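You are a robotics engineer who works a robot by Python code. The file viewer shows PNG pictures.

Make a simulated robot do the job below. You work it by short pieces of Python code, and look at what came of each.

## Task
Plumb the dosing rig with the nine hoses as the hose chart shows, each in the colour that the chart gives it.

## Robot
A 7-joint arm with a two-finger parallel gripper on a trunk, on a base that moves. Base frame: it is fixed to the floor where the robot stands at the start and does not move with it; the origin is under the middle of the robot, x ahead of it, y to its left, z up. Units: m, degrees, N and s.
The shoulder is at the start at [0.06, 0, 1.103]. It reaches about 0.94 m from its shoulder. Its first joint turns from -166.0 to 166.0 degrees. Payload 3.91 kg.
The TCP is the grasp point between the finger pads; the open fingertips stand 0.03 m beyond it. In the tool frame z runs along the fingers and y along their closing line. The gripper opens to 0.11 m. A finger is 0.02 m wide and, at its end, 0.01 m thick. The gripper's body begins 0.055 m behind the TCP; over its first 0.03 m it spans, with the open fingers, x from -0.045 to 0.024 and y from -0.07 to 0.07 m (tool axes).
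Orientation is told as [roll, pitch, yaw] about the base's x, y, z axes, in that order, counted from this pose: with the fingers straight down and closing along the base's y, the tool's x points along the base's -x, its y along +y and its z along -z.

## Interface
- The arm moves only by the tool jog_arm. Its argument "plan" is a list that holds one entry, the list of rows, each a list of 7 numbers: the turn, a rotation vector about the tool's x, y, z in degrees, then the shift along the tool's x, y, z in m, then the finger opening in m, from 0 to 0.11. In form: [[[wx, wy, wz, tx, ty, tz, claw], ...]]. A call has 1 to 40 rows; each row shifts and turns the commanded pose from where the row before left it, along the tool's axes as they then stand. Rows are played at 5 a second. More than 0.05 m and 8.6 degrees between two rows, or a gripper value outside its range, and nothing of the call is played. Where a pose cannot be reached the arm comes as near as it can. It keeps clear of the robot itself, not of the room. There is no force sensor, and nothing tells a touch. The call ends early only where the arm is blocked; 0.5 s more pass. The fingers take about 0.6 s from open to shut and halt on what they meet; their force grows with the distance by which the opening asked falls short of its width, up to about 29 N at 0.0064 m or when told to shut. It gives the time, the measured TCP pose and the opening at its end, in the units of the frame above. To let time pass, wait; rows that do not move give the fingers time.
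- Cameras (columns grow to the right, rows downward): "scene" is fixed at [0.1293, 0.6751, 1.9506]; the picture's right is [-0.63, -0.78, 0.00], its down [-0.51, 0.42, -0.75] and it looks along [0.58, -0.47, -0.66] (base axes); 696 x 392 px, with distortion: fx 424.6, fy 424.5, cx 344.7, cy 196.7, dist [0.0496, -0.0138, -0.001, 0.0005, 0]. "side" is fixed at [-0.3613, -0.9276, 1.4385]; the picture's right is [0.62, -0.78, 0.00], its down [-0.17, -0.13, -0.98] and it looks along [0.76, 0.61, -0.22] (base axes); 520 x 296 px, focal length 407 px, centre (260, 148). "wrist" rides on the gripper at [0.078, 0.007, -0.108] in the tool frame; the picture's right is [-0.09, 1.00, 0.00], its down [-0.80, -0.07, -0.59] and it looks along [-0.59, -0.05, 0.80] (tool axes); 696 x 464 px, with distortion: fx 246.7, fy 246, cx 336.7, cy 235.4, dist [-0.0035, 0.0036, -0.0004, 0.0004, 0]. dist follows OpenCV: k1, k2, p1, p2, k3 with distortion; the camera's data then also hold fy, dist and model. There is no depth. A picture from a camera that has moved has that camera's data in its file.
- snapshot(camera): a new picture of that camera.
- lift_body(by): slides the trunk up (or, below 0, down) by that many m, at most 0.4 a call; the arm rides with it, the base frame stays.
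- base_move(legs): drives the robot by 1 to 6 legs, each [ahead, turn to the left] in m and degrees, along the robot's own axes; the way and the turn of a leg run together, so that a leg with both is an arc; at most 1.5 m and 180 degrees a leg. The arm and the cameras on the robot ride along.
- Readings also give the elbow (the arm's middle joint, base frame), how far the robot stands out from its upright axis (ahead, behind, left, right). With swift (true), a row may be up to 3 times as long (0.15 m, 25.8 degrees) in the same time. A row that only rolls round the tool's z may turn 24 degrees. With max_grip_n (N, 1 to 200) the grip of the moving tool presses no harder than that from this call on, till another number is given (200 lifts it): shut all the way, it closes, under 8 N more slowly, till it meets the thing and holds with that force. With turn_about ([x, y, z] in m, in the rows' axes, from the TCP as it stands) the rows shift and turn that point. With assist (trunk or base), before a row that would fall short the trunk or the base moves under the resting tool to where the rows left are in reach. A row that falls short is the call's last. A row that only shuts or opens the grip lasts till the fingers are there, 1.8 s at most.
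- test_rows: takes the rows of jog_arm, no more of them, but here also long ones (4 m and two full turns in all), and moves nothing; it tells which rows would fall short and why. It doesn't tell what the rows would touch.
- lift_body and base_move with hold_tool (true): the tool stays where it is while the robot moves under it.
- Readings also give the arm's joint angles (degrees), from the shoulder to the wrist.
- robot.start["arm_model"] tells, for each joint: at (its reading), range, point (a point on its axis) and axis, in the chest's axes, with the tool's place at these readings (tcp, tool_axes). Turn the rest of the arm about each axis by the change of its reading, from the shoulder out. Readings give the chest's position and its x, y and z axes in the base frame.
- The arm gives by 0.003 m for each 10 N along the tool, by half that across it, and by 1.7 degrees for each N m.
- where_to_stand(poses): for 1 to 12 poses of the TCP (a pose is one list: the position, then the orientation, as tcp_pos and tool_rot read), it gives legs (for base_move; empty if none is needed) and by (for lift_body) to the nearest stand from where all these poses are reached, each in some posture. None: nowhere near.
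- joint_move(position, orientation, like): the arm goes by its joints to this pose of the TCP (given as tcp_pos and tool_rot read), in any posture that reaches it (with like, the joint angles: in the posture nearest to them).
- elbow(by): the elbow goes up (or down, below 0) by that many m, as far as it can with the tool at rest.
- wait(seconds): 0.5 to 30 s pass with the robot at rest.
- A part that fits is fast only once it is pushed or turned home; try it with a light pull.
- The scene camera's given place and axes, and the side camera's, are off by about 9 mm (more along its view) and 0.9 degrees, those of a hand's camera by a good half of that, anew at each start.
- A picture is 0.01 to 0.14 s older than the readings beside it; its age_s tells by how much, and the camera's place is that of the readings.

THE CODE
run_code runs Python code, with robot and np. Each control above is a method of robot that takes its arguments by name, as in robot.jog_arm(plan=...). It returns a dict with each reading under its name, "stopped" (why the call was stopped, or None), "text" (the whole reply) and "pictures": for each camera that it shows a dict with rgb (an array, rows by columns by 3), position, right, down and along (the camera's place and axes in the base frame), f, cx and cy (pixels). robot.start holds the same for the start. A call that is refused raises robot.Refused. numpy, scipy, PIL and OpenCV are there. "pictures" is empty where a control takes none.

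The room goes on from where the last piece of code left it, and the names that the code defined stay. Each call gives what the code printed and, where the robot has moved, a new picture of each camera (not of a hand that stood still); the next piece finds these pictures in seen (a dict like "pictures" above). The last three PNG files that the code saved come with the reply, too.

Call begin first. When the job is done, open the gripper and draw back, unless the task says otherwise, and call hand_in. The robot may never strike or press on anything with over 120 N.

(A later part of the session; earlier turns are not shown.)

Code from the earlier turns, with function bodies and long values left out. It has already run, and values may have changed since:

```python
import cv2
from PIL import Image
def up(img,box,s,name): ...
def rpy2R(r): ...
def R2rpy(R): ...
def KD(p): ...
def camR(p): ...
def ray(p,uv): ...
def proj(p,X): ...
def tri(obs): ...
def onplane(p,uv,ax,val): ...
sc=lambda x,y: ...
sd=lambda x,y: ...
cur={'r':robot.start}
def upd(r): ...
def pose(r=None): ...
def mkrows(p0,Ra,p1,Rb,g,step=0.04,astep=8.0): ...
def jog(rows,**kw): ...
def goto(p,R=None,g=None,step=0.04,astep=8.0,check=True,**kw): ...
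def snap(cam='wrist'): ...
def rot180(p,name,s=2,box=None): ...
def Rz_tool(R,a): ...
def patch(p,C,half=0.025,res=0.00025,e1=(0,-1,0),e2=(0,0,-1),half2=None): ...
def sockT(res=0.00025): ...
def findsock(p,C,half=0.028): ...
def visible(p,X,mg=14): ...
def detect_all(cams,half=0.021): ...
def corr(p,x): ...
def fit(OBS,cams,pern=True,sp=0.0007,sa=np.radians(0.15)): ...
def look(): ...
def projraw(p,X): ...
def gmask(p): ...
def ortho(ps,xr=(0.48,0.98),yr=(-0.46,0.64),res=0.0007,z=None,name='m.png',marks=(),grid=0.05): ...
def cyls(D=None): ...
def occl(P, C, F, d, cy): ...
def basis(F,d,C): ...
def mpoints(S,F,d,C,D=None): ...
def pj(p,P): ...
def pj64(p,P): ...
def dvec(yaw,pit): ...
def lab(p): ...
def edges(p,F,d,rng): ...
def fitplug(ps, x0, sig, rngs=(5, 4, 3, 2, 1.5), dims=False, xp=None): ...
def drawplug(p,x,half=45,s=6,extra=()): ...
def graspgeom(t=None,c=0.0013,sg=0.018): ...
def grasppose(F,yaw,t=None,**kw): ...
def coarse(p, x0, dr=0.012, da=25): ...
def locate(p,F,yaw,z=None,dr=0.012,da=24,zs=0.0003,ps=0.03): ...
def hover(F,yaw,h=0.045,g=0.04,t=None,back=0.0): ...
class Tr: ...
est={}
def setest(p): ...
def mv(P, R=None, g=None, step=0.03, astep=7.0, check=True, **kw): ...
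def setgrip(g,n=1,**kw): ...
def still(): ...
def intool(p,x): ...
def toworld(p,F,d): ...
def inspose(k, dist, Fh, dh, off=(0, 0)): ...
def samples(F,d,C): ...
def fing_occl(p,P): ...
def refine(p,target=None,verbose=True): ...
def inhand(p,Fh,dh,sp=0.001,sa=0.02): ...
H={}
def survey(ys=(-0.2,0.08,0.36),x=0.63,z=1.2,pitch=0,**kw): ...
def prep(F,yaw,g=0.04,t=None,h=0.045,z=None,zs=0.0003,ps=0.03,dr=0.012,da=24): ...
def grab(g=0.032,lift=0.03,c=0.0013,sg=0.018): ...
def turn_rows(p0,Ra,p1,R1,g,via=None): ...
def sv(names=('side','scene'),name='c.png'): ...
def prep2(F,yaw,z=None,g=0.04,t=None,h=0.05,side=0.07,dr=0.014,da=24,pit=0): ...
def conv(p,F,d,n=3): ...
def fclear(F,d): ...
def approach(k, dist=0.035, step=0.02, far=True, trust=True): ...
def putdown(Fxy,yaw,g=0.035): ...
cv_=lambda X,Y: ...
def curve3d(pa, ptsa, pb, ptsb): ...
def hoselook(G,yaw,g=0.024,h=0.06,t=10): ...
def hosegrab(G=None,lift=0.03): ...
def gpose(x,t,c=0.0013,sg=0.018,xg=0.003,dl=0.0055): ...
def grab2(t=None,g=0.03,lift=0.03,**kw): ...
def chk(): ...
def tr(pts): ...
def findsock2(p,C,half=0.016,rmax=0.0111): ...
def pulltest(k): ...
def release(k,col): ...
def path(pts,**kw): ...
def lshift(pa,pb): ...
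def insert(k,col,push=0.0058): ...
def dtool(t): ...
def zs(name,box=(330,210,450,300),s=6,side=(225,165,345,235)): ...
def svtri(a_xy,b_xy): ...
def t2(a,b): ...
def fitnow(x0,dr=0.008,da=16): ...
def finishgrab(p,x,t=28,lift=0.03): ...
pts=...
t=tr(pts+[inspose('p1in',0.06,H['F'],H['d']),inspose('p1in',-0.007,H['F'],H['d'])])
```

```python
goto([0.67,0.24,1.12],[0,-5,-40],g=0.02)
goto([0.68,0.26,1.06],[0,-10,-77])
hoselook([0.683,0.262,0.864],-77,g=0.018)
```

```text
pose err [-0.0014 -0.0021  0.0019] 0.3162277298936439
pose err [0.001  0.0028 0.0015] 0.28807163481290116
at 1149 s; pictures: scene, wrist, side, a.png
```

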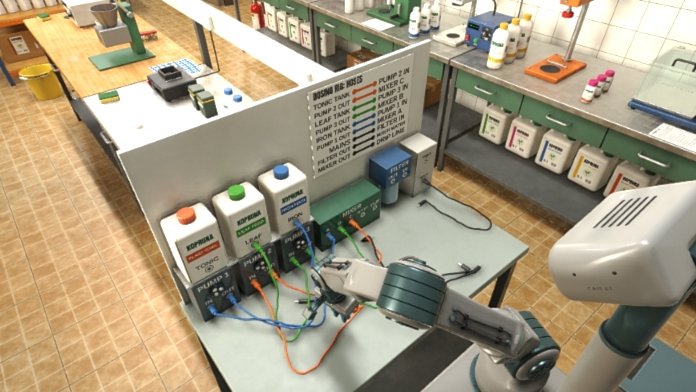

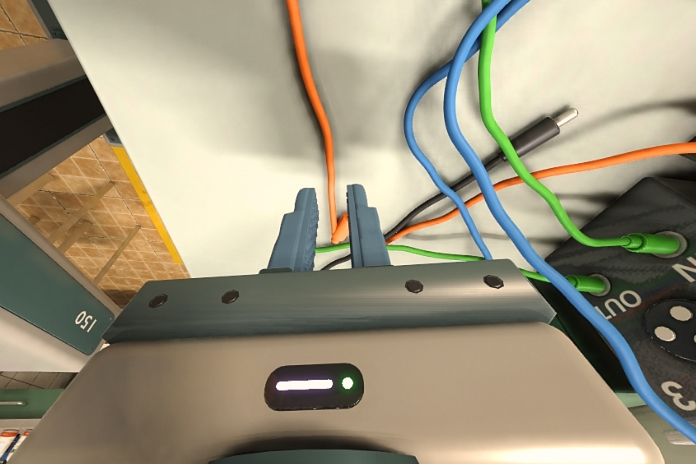

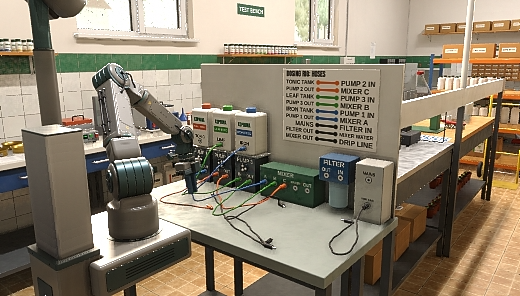

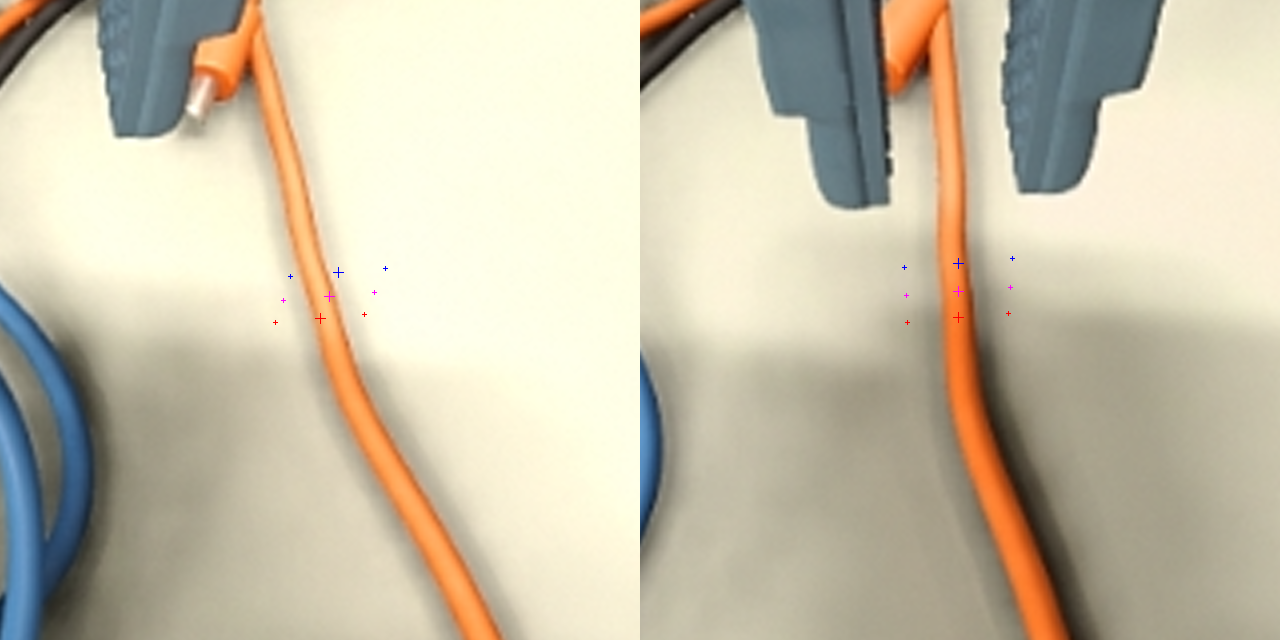

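```python
g=hosegrab([0.6835,0.262,0.864],lift=0.06)
P0=est['P'].copy()
mv(P0+[-0.035,0.0,0.01],step=0.012);p1=still()
mv(P0+[-0.04,0.035,-0.03],step=0.008);mv(P0+[-0.04,0.085,-0.052],step=0.008);p2=still()
Image.fromarray(np.hstack([cv2.resize(p['rgb'][60:300,200:480],None,fx=2.8,fy=2.8,interpolation=cv2.INTER_CUBIC)[::-1,::-1] for p in (p1,p2)])).save('b.png');sv()
```

```text
gap 0.005
at 1160 s; pictures: scene, wrist, side, b.png, c.png
```

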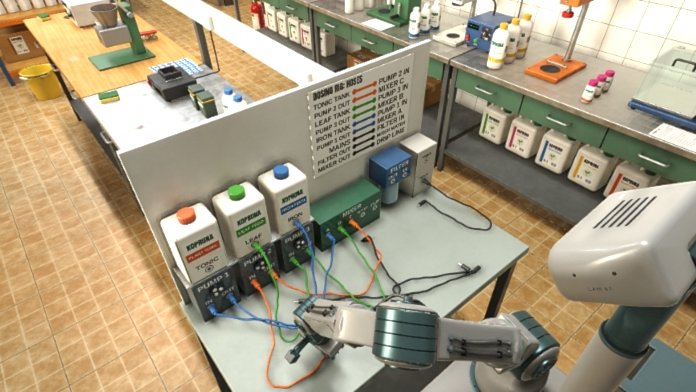

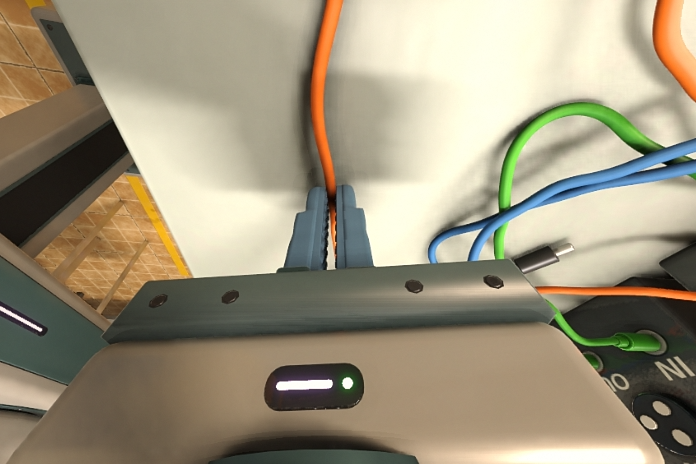

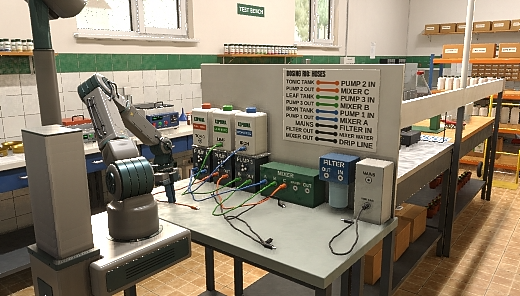

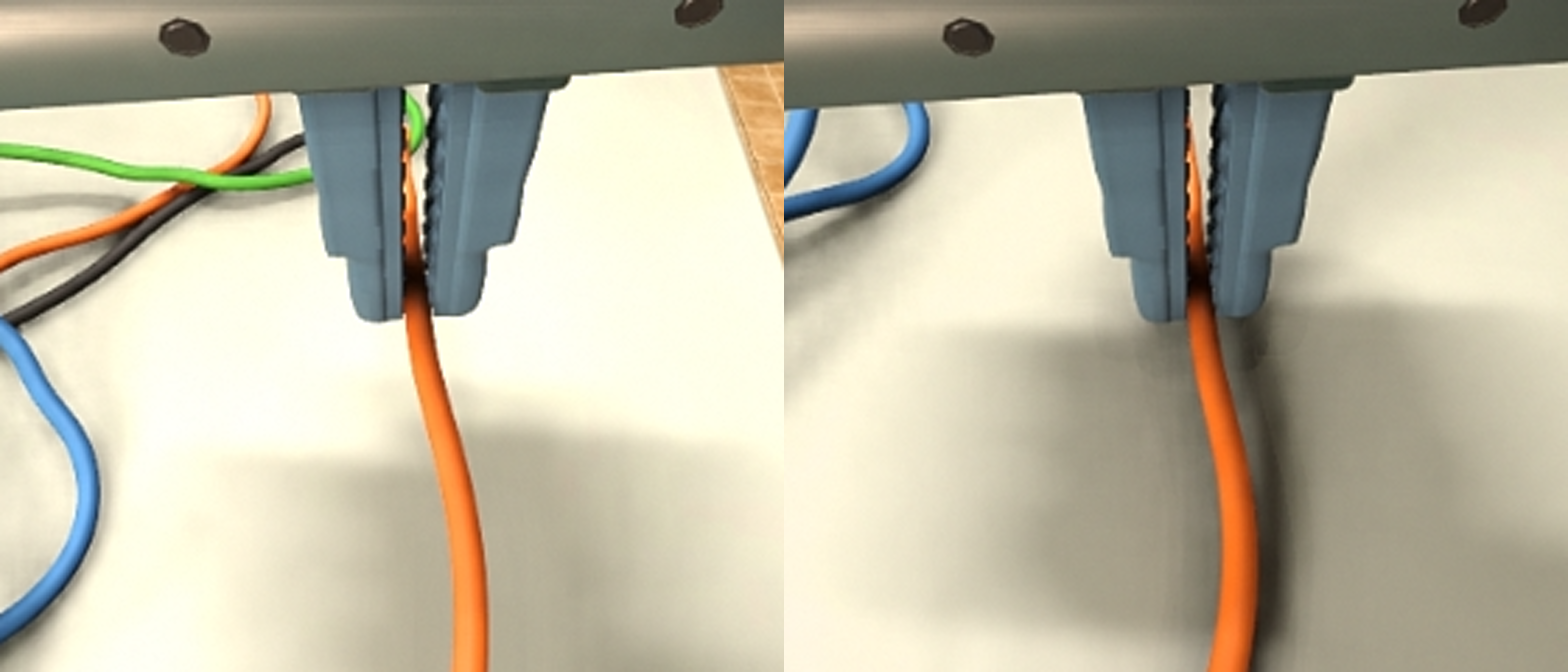

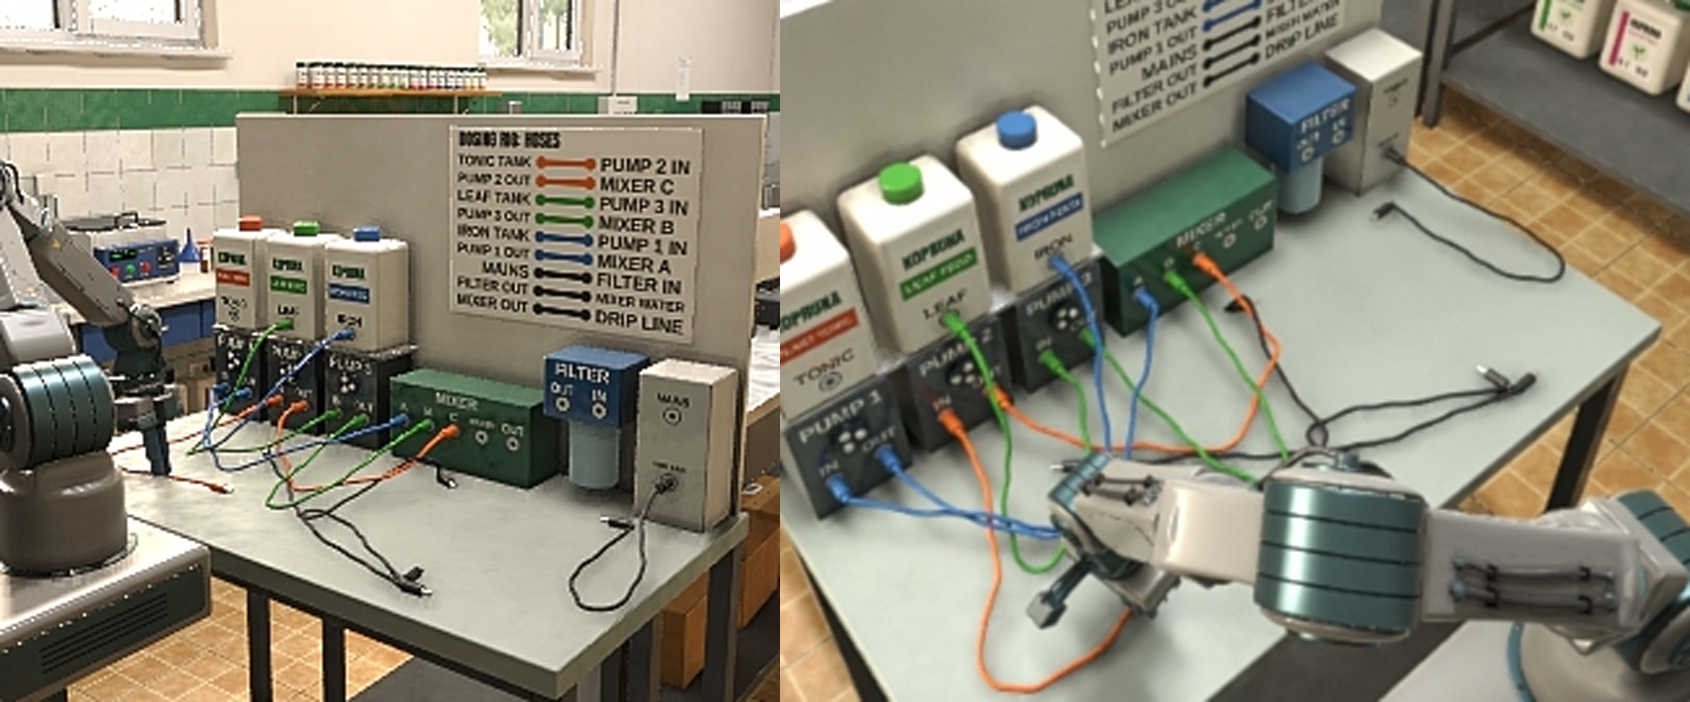

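```python
mv(P0+[-0.04,0.087,-0.058],step=0.004);setgrip(0.012);mv(est['P']+[0,0,0.05],step=0.012);
goto([0.66,0.26,1.0],[0,-15,-77],g=0.05);p=still();ortho([p],(0.55,0.80),(0.10,0.45),0.0004,name='a.png');print(cur['r']['joint angles'],cur['r']['elbow'])
```

```text
[-81.9, 38.4, -63.4, 117.9, 26.1, 48.8, 82.1] [0.3554, 0.3185, 1.3923]
at 1165 s; pictures: scene, wrist, side, a.png
```

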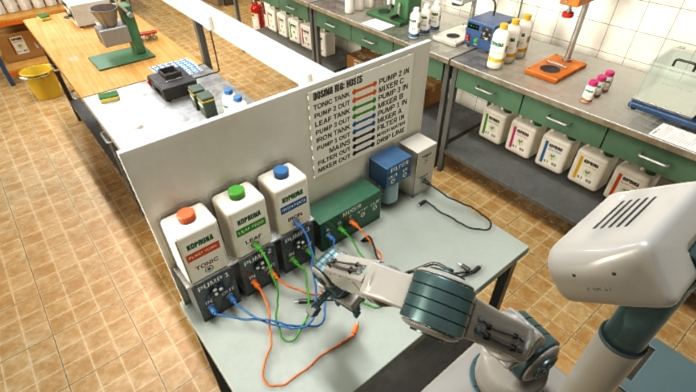

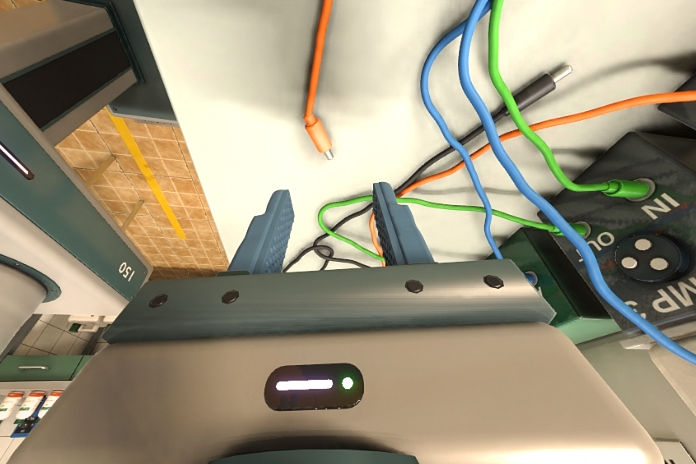

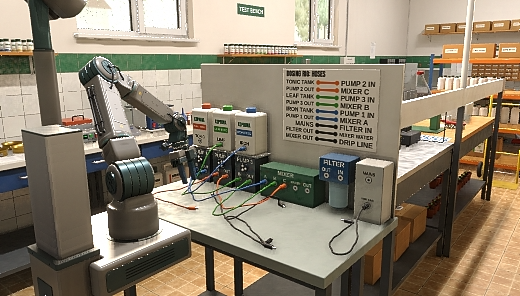

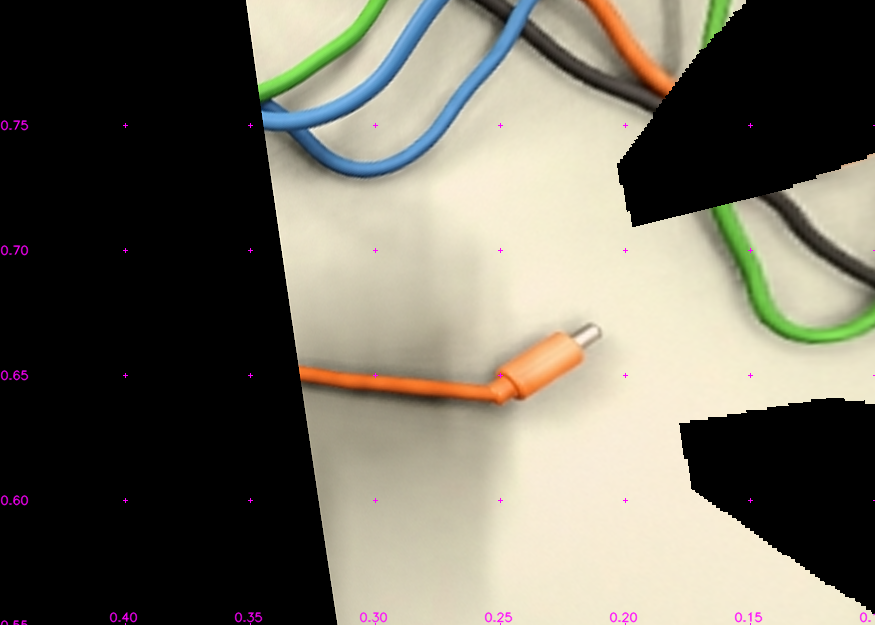

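```python
q=prep([0.662,0.221],-57,ps=0.08)
if q>0.6:
    ok=grab();print(ok)
```

```text
plug [0.6619 0.2243 0.8685] [-57.3045   0.9869] q 0.92 n 58 [-86.8, 45.7, -59.4, 127.0, 20.7, 28.8, 74.7]
 before closing [-12.1  -0.5  34.5] [-0.887   0.0032  0.4617] q 0.96
 inhand [-12.4   0.2  34.6] tilt 27.7 yaw -0.6 q 0.92 n 42
 gap 0.0138 0.0138
True
at 1172 s; pictures: scene, wrist, side, a.png, b.png
```

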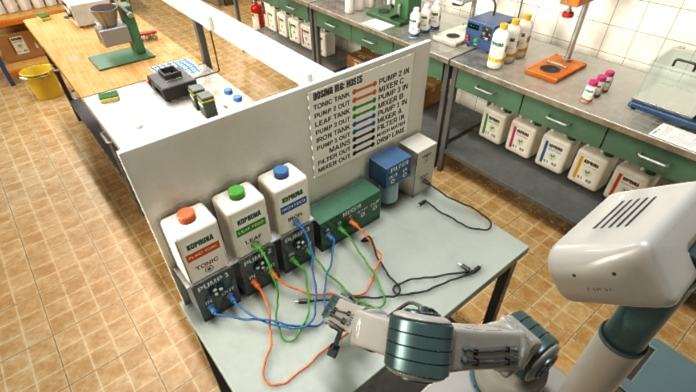

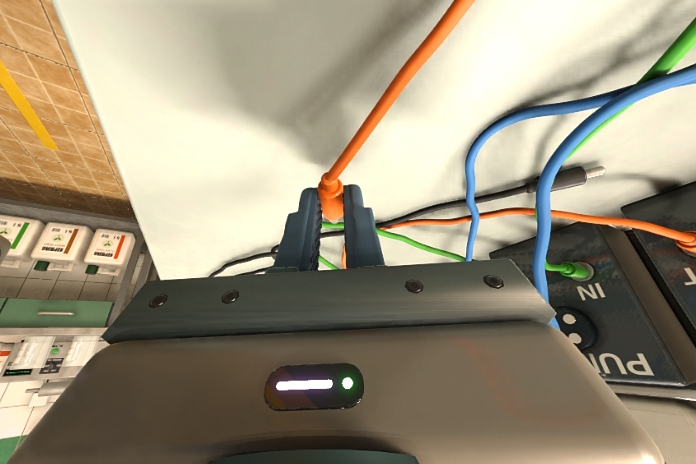

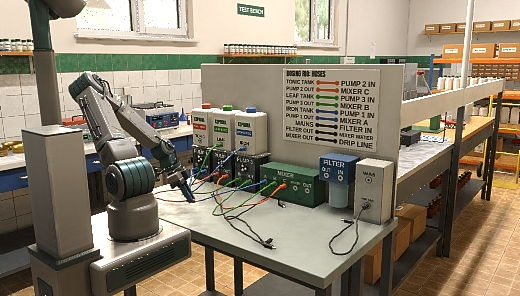

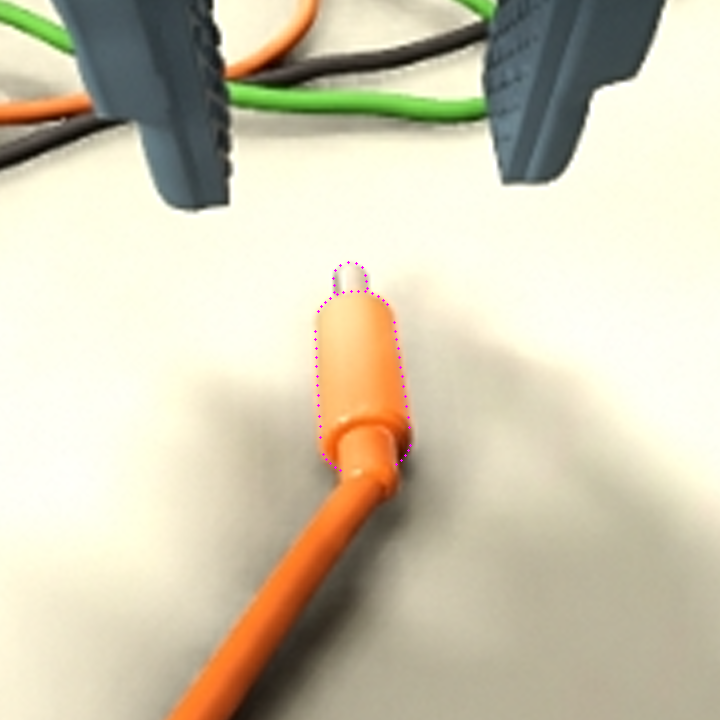

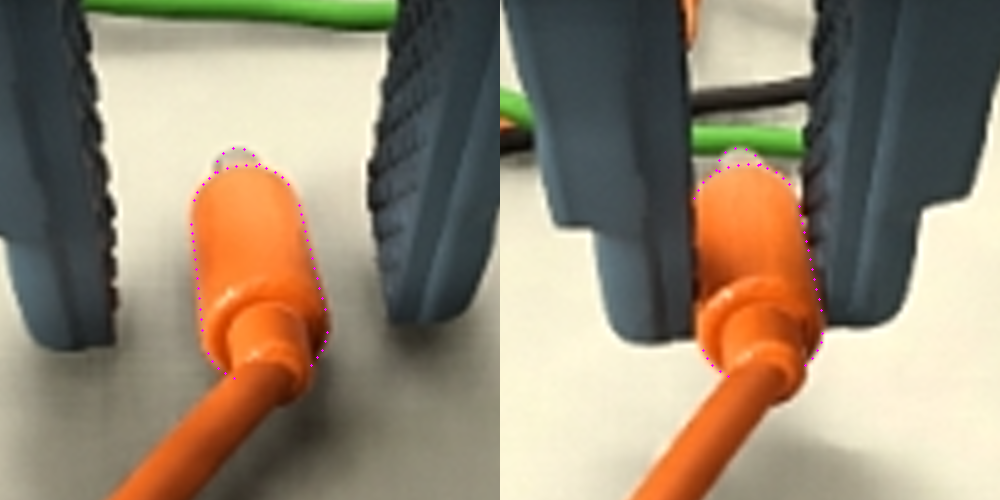

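```python
pts=[([0.66,0.27,1.02],[0,-28,-48]),([0.68,0.33,1.11],[0,-28,-30]),([0.73,0.43,1.14],[0,-28,-10]),([0.80,0.50,1.11],[0,-28,0])]
t=tr(pts+[inspose('tonic',0.06,H['F'],H['d']),inspose('tonic',-0.008,H['F'],H['d'])]);print(t)
if 'every row' in t:
    path(pts[:3],step=0.02);sv(name='a.png');path(pts[3:],step=0.02);approach('tonic');sv()
```

```text
every row is in reach
 conv [-10.7   0.4  32. ] tilt 27.6 yaw -0.8 q 0.71 n 42 clear 1.6
 refine [-0.8  0.2 -1.6] [0.   0.06 0.01] [('tonic', 0.04)]
 conv [-12.    0.3  33.9] tilt 28.2 yaw -0.6 q 0.80 n 42 clear 3.6
 use [-11.9   0.3  33.9] F0 [-12.1   0.2  34.5]
at 1181 s; pictures: scene, wrist, side, a.png, b.png, c.png
```

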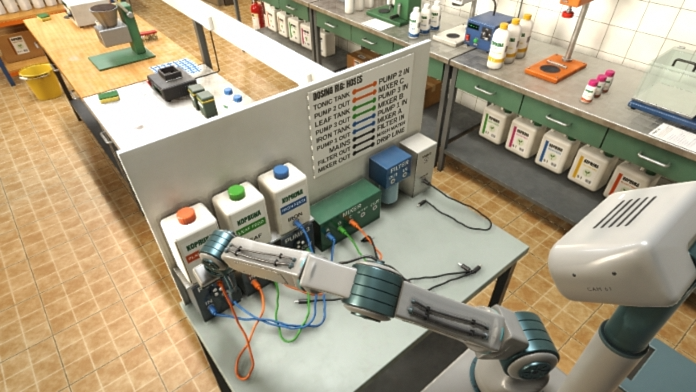

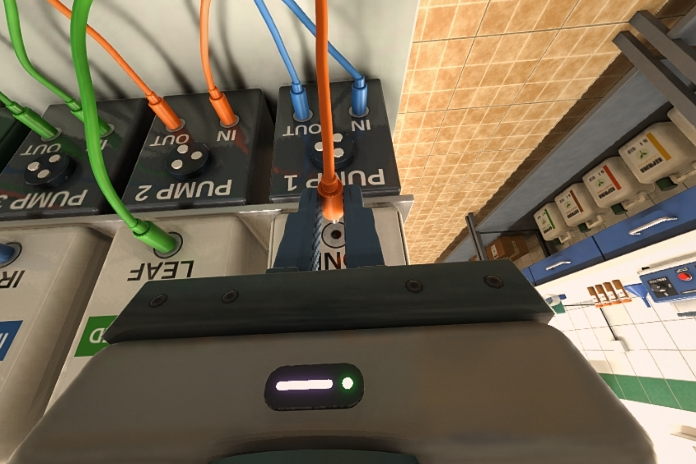

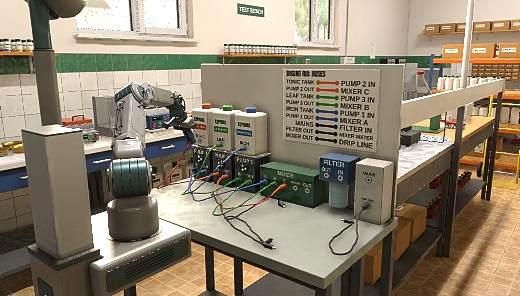

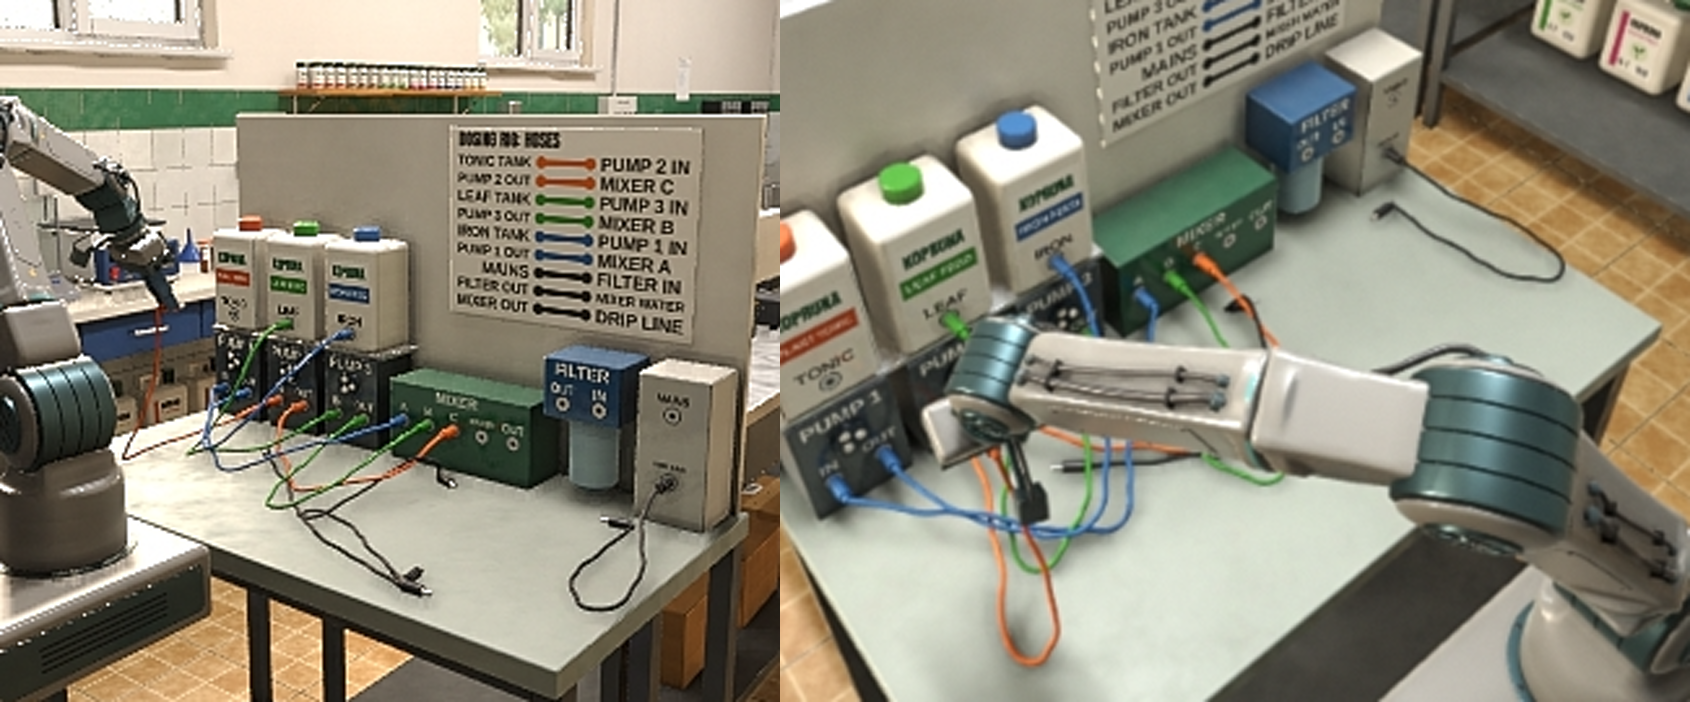

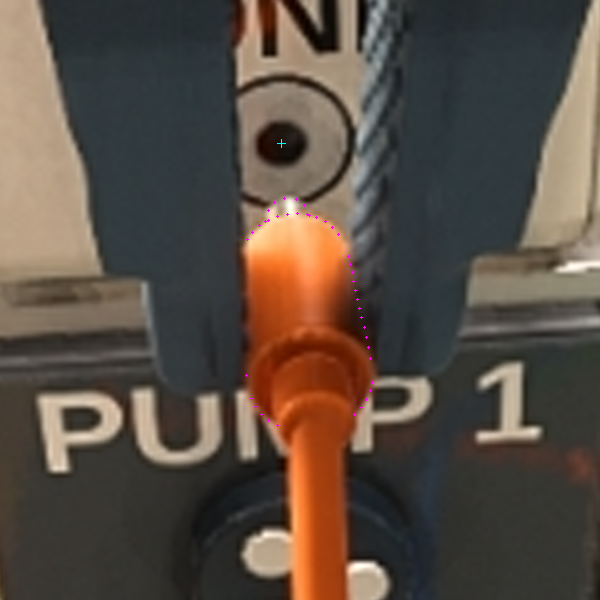

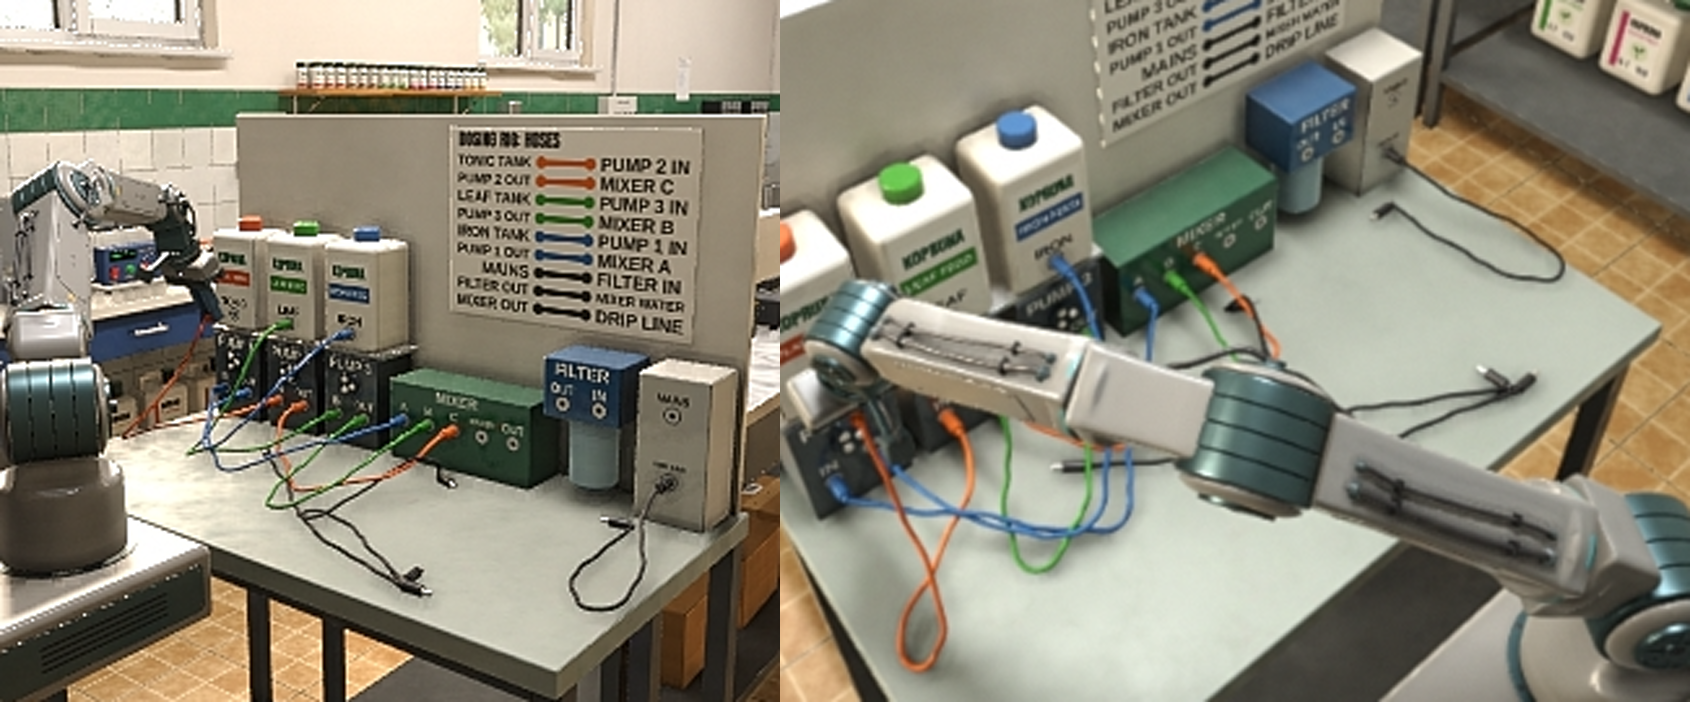

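```python
H['F1']=np.array([-0.0122,0.0003,0.0343]);H['d1']=dtool(27.8)
ok=insert('tonic','orange')
```

```text
no sockets seen
 inhand [-12.3   0.3  34.2] tilt 27.7 yaw -0.6 q 0.78 n 41
no sockets seen
  cmd 6.0 face [-8.4  0.5 -0.3] [-0.4 -0. ] q 0.66 [-0.   0.  -0.1]
no sockets seen
  cmd -5.8 face [ 1.4  0.9 -1.1] [-0.5 -0.3] q 0.69 [ 0.  -0.  -0.1]
no sockets seen
  cmd 2.4 face [ 0.4 -0.8 -0.2] [-0.3  0.6] q 0.70 [ 0. -0. -0.]
  label shift (np.float64(-0.5), np.float64(-0.25), 0.9603731036186218)
no sockets seen
  released: face [ 2.4 -0.2  0.1] [-0.   0.6] q 0.65
insert tonic True
at 1190 s; pictures: scene, wrist, side, c.png
```

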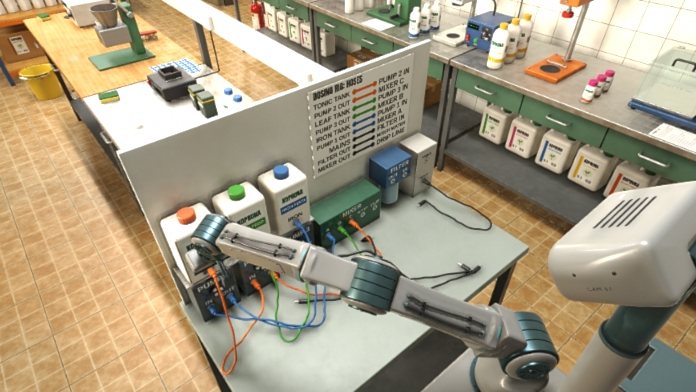

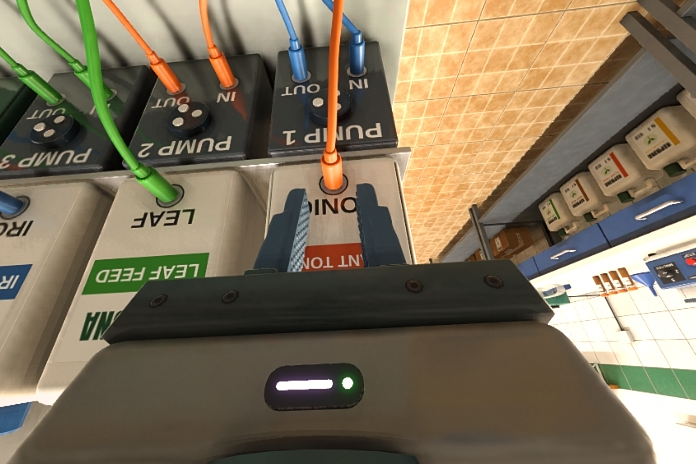

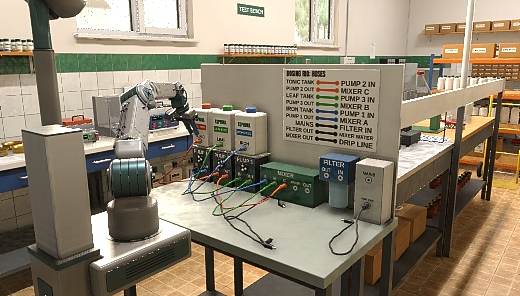

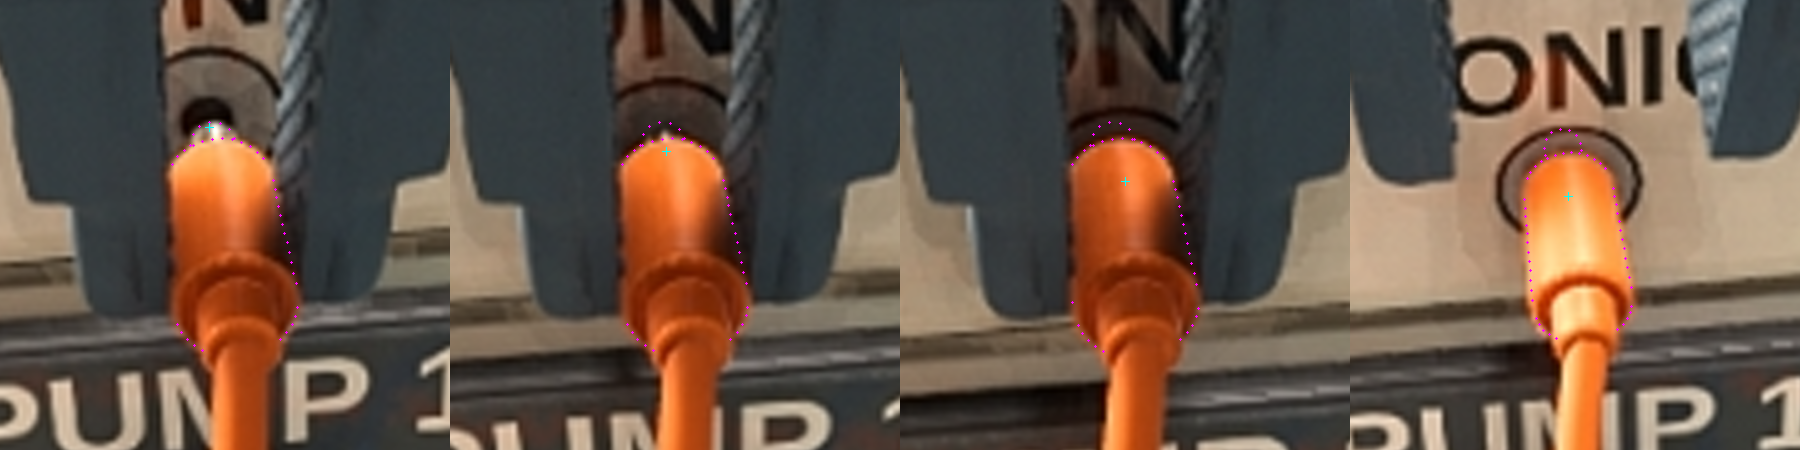

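```python
mv([0.80,0.49,1.20],step=0.025);mv([0.72,0.35,1.24],[0,-10,0],step=0.035,g=0.05)
goto([0.72,-0.05,1.2],[0,-5,0]);goto([0.76,-0.28,1.10],[0,0,0],g=0.08)
p=still();ortho([p],(0.60,0.98),(-0.46,-0.10),0.0004,name='b.png')
```

```text
at 1199 s; pictures: scene, wrist, side, b.png
```

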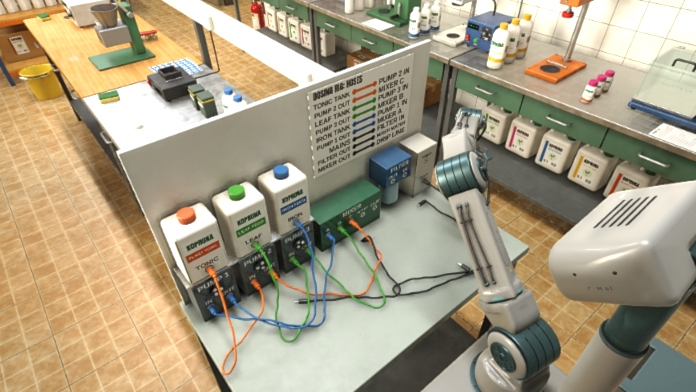

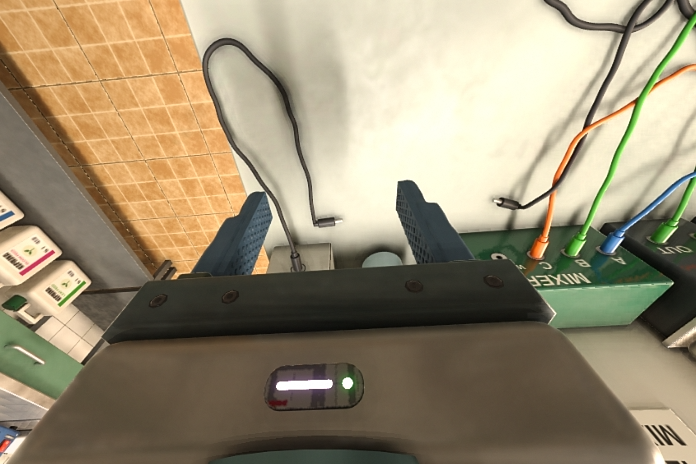

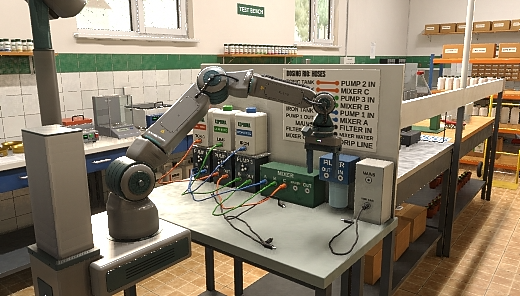

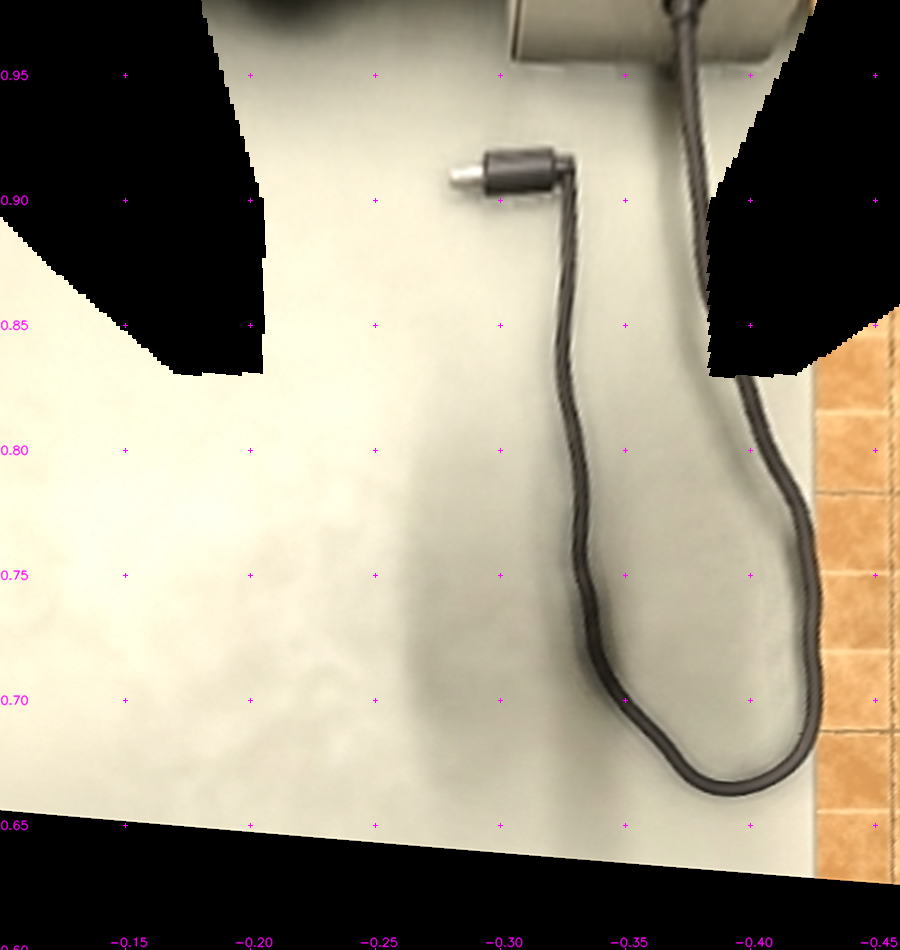

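```python
hoselook([0.845,-0.325,0.864],0,g=0.018)
```

```text
at 1202 s; pictures: scene, wrist, side, a.png
```

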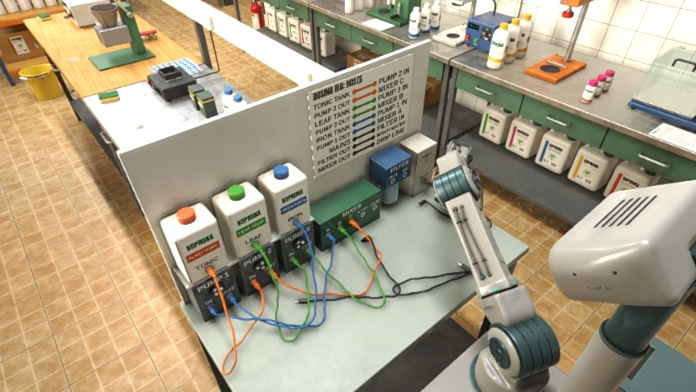

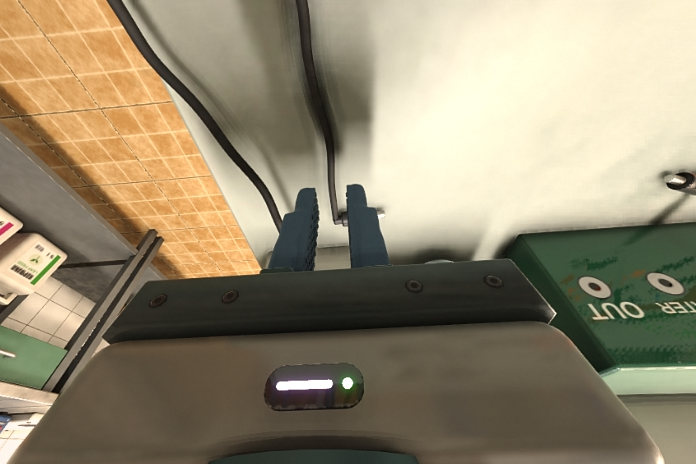

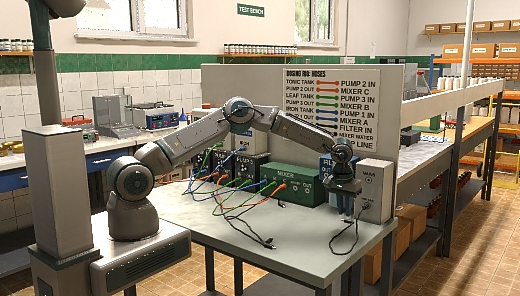

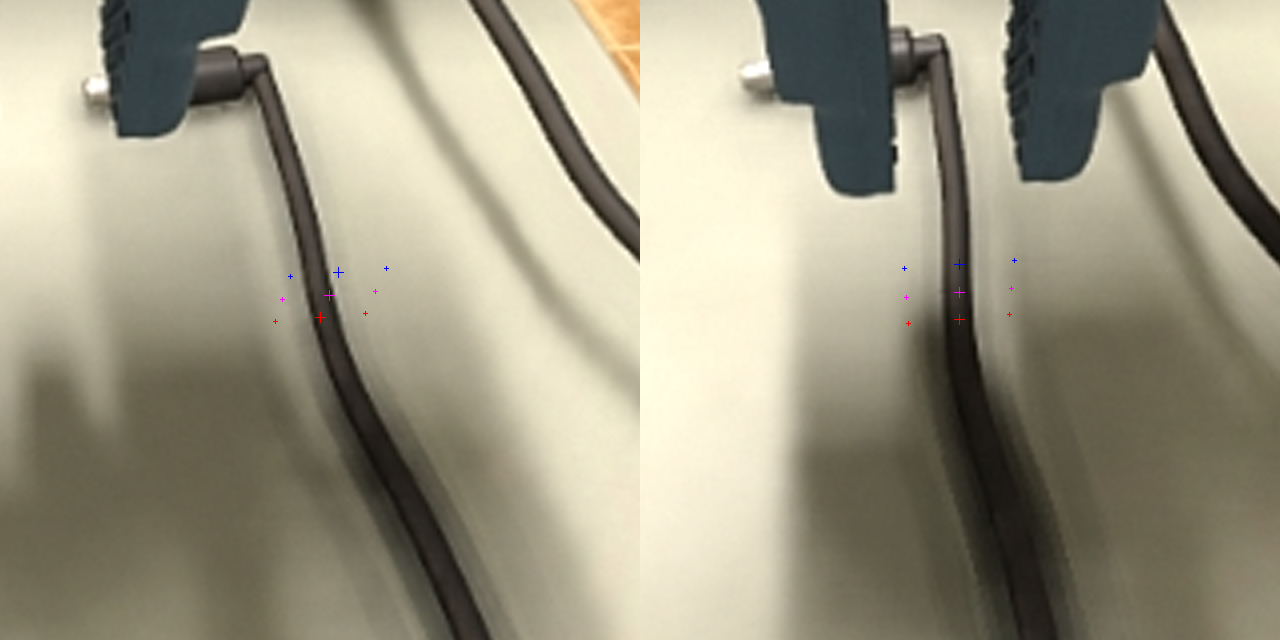

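```python
g=hosegrab(lift=0.06);P0=est['P'].copy();print(P0)
z0=P0[2]-0.06
path([([0.81,-0.25,z0+0.07],[0,-10,20]),([0.80,-0.14,z0+0.07],[0,-10,40])],step=0.015);sv(name='a.png')
path([([0.785,-0.155,z0+0.035],[0,-10,42]),([0.752,-0.18,z0+0.004],[0,-10,45])],step=0.008);sv(name='b.png')
```

```text
gap 0.0054
[ 0.8408 -0.325   0.9536]
at 1212 s; pictures: scene, wrist, side, a.png, b.png
```

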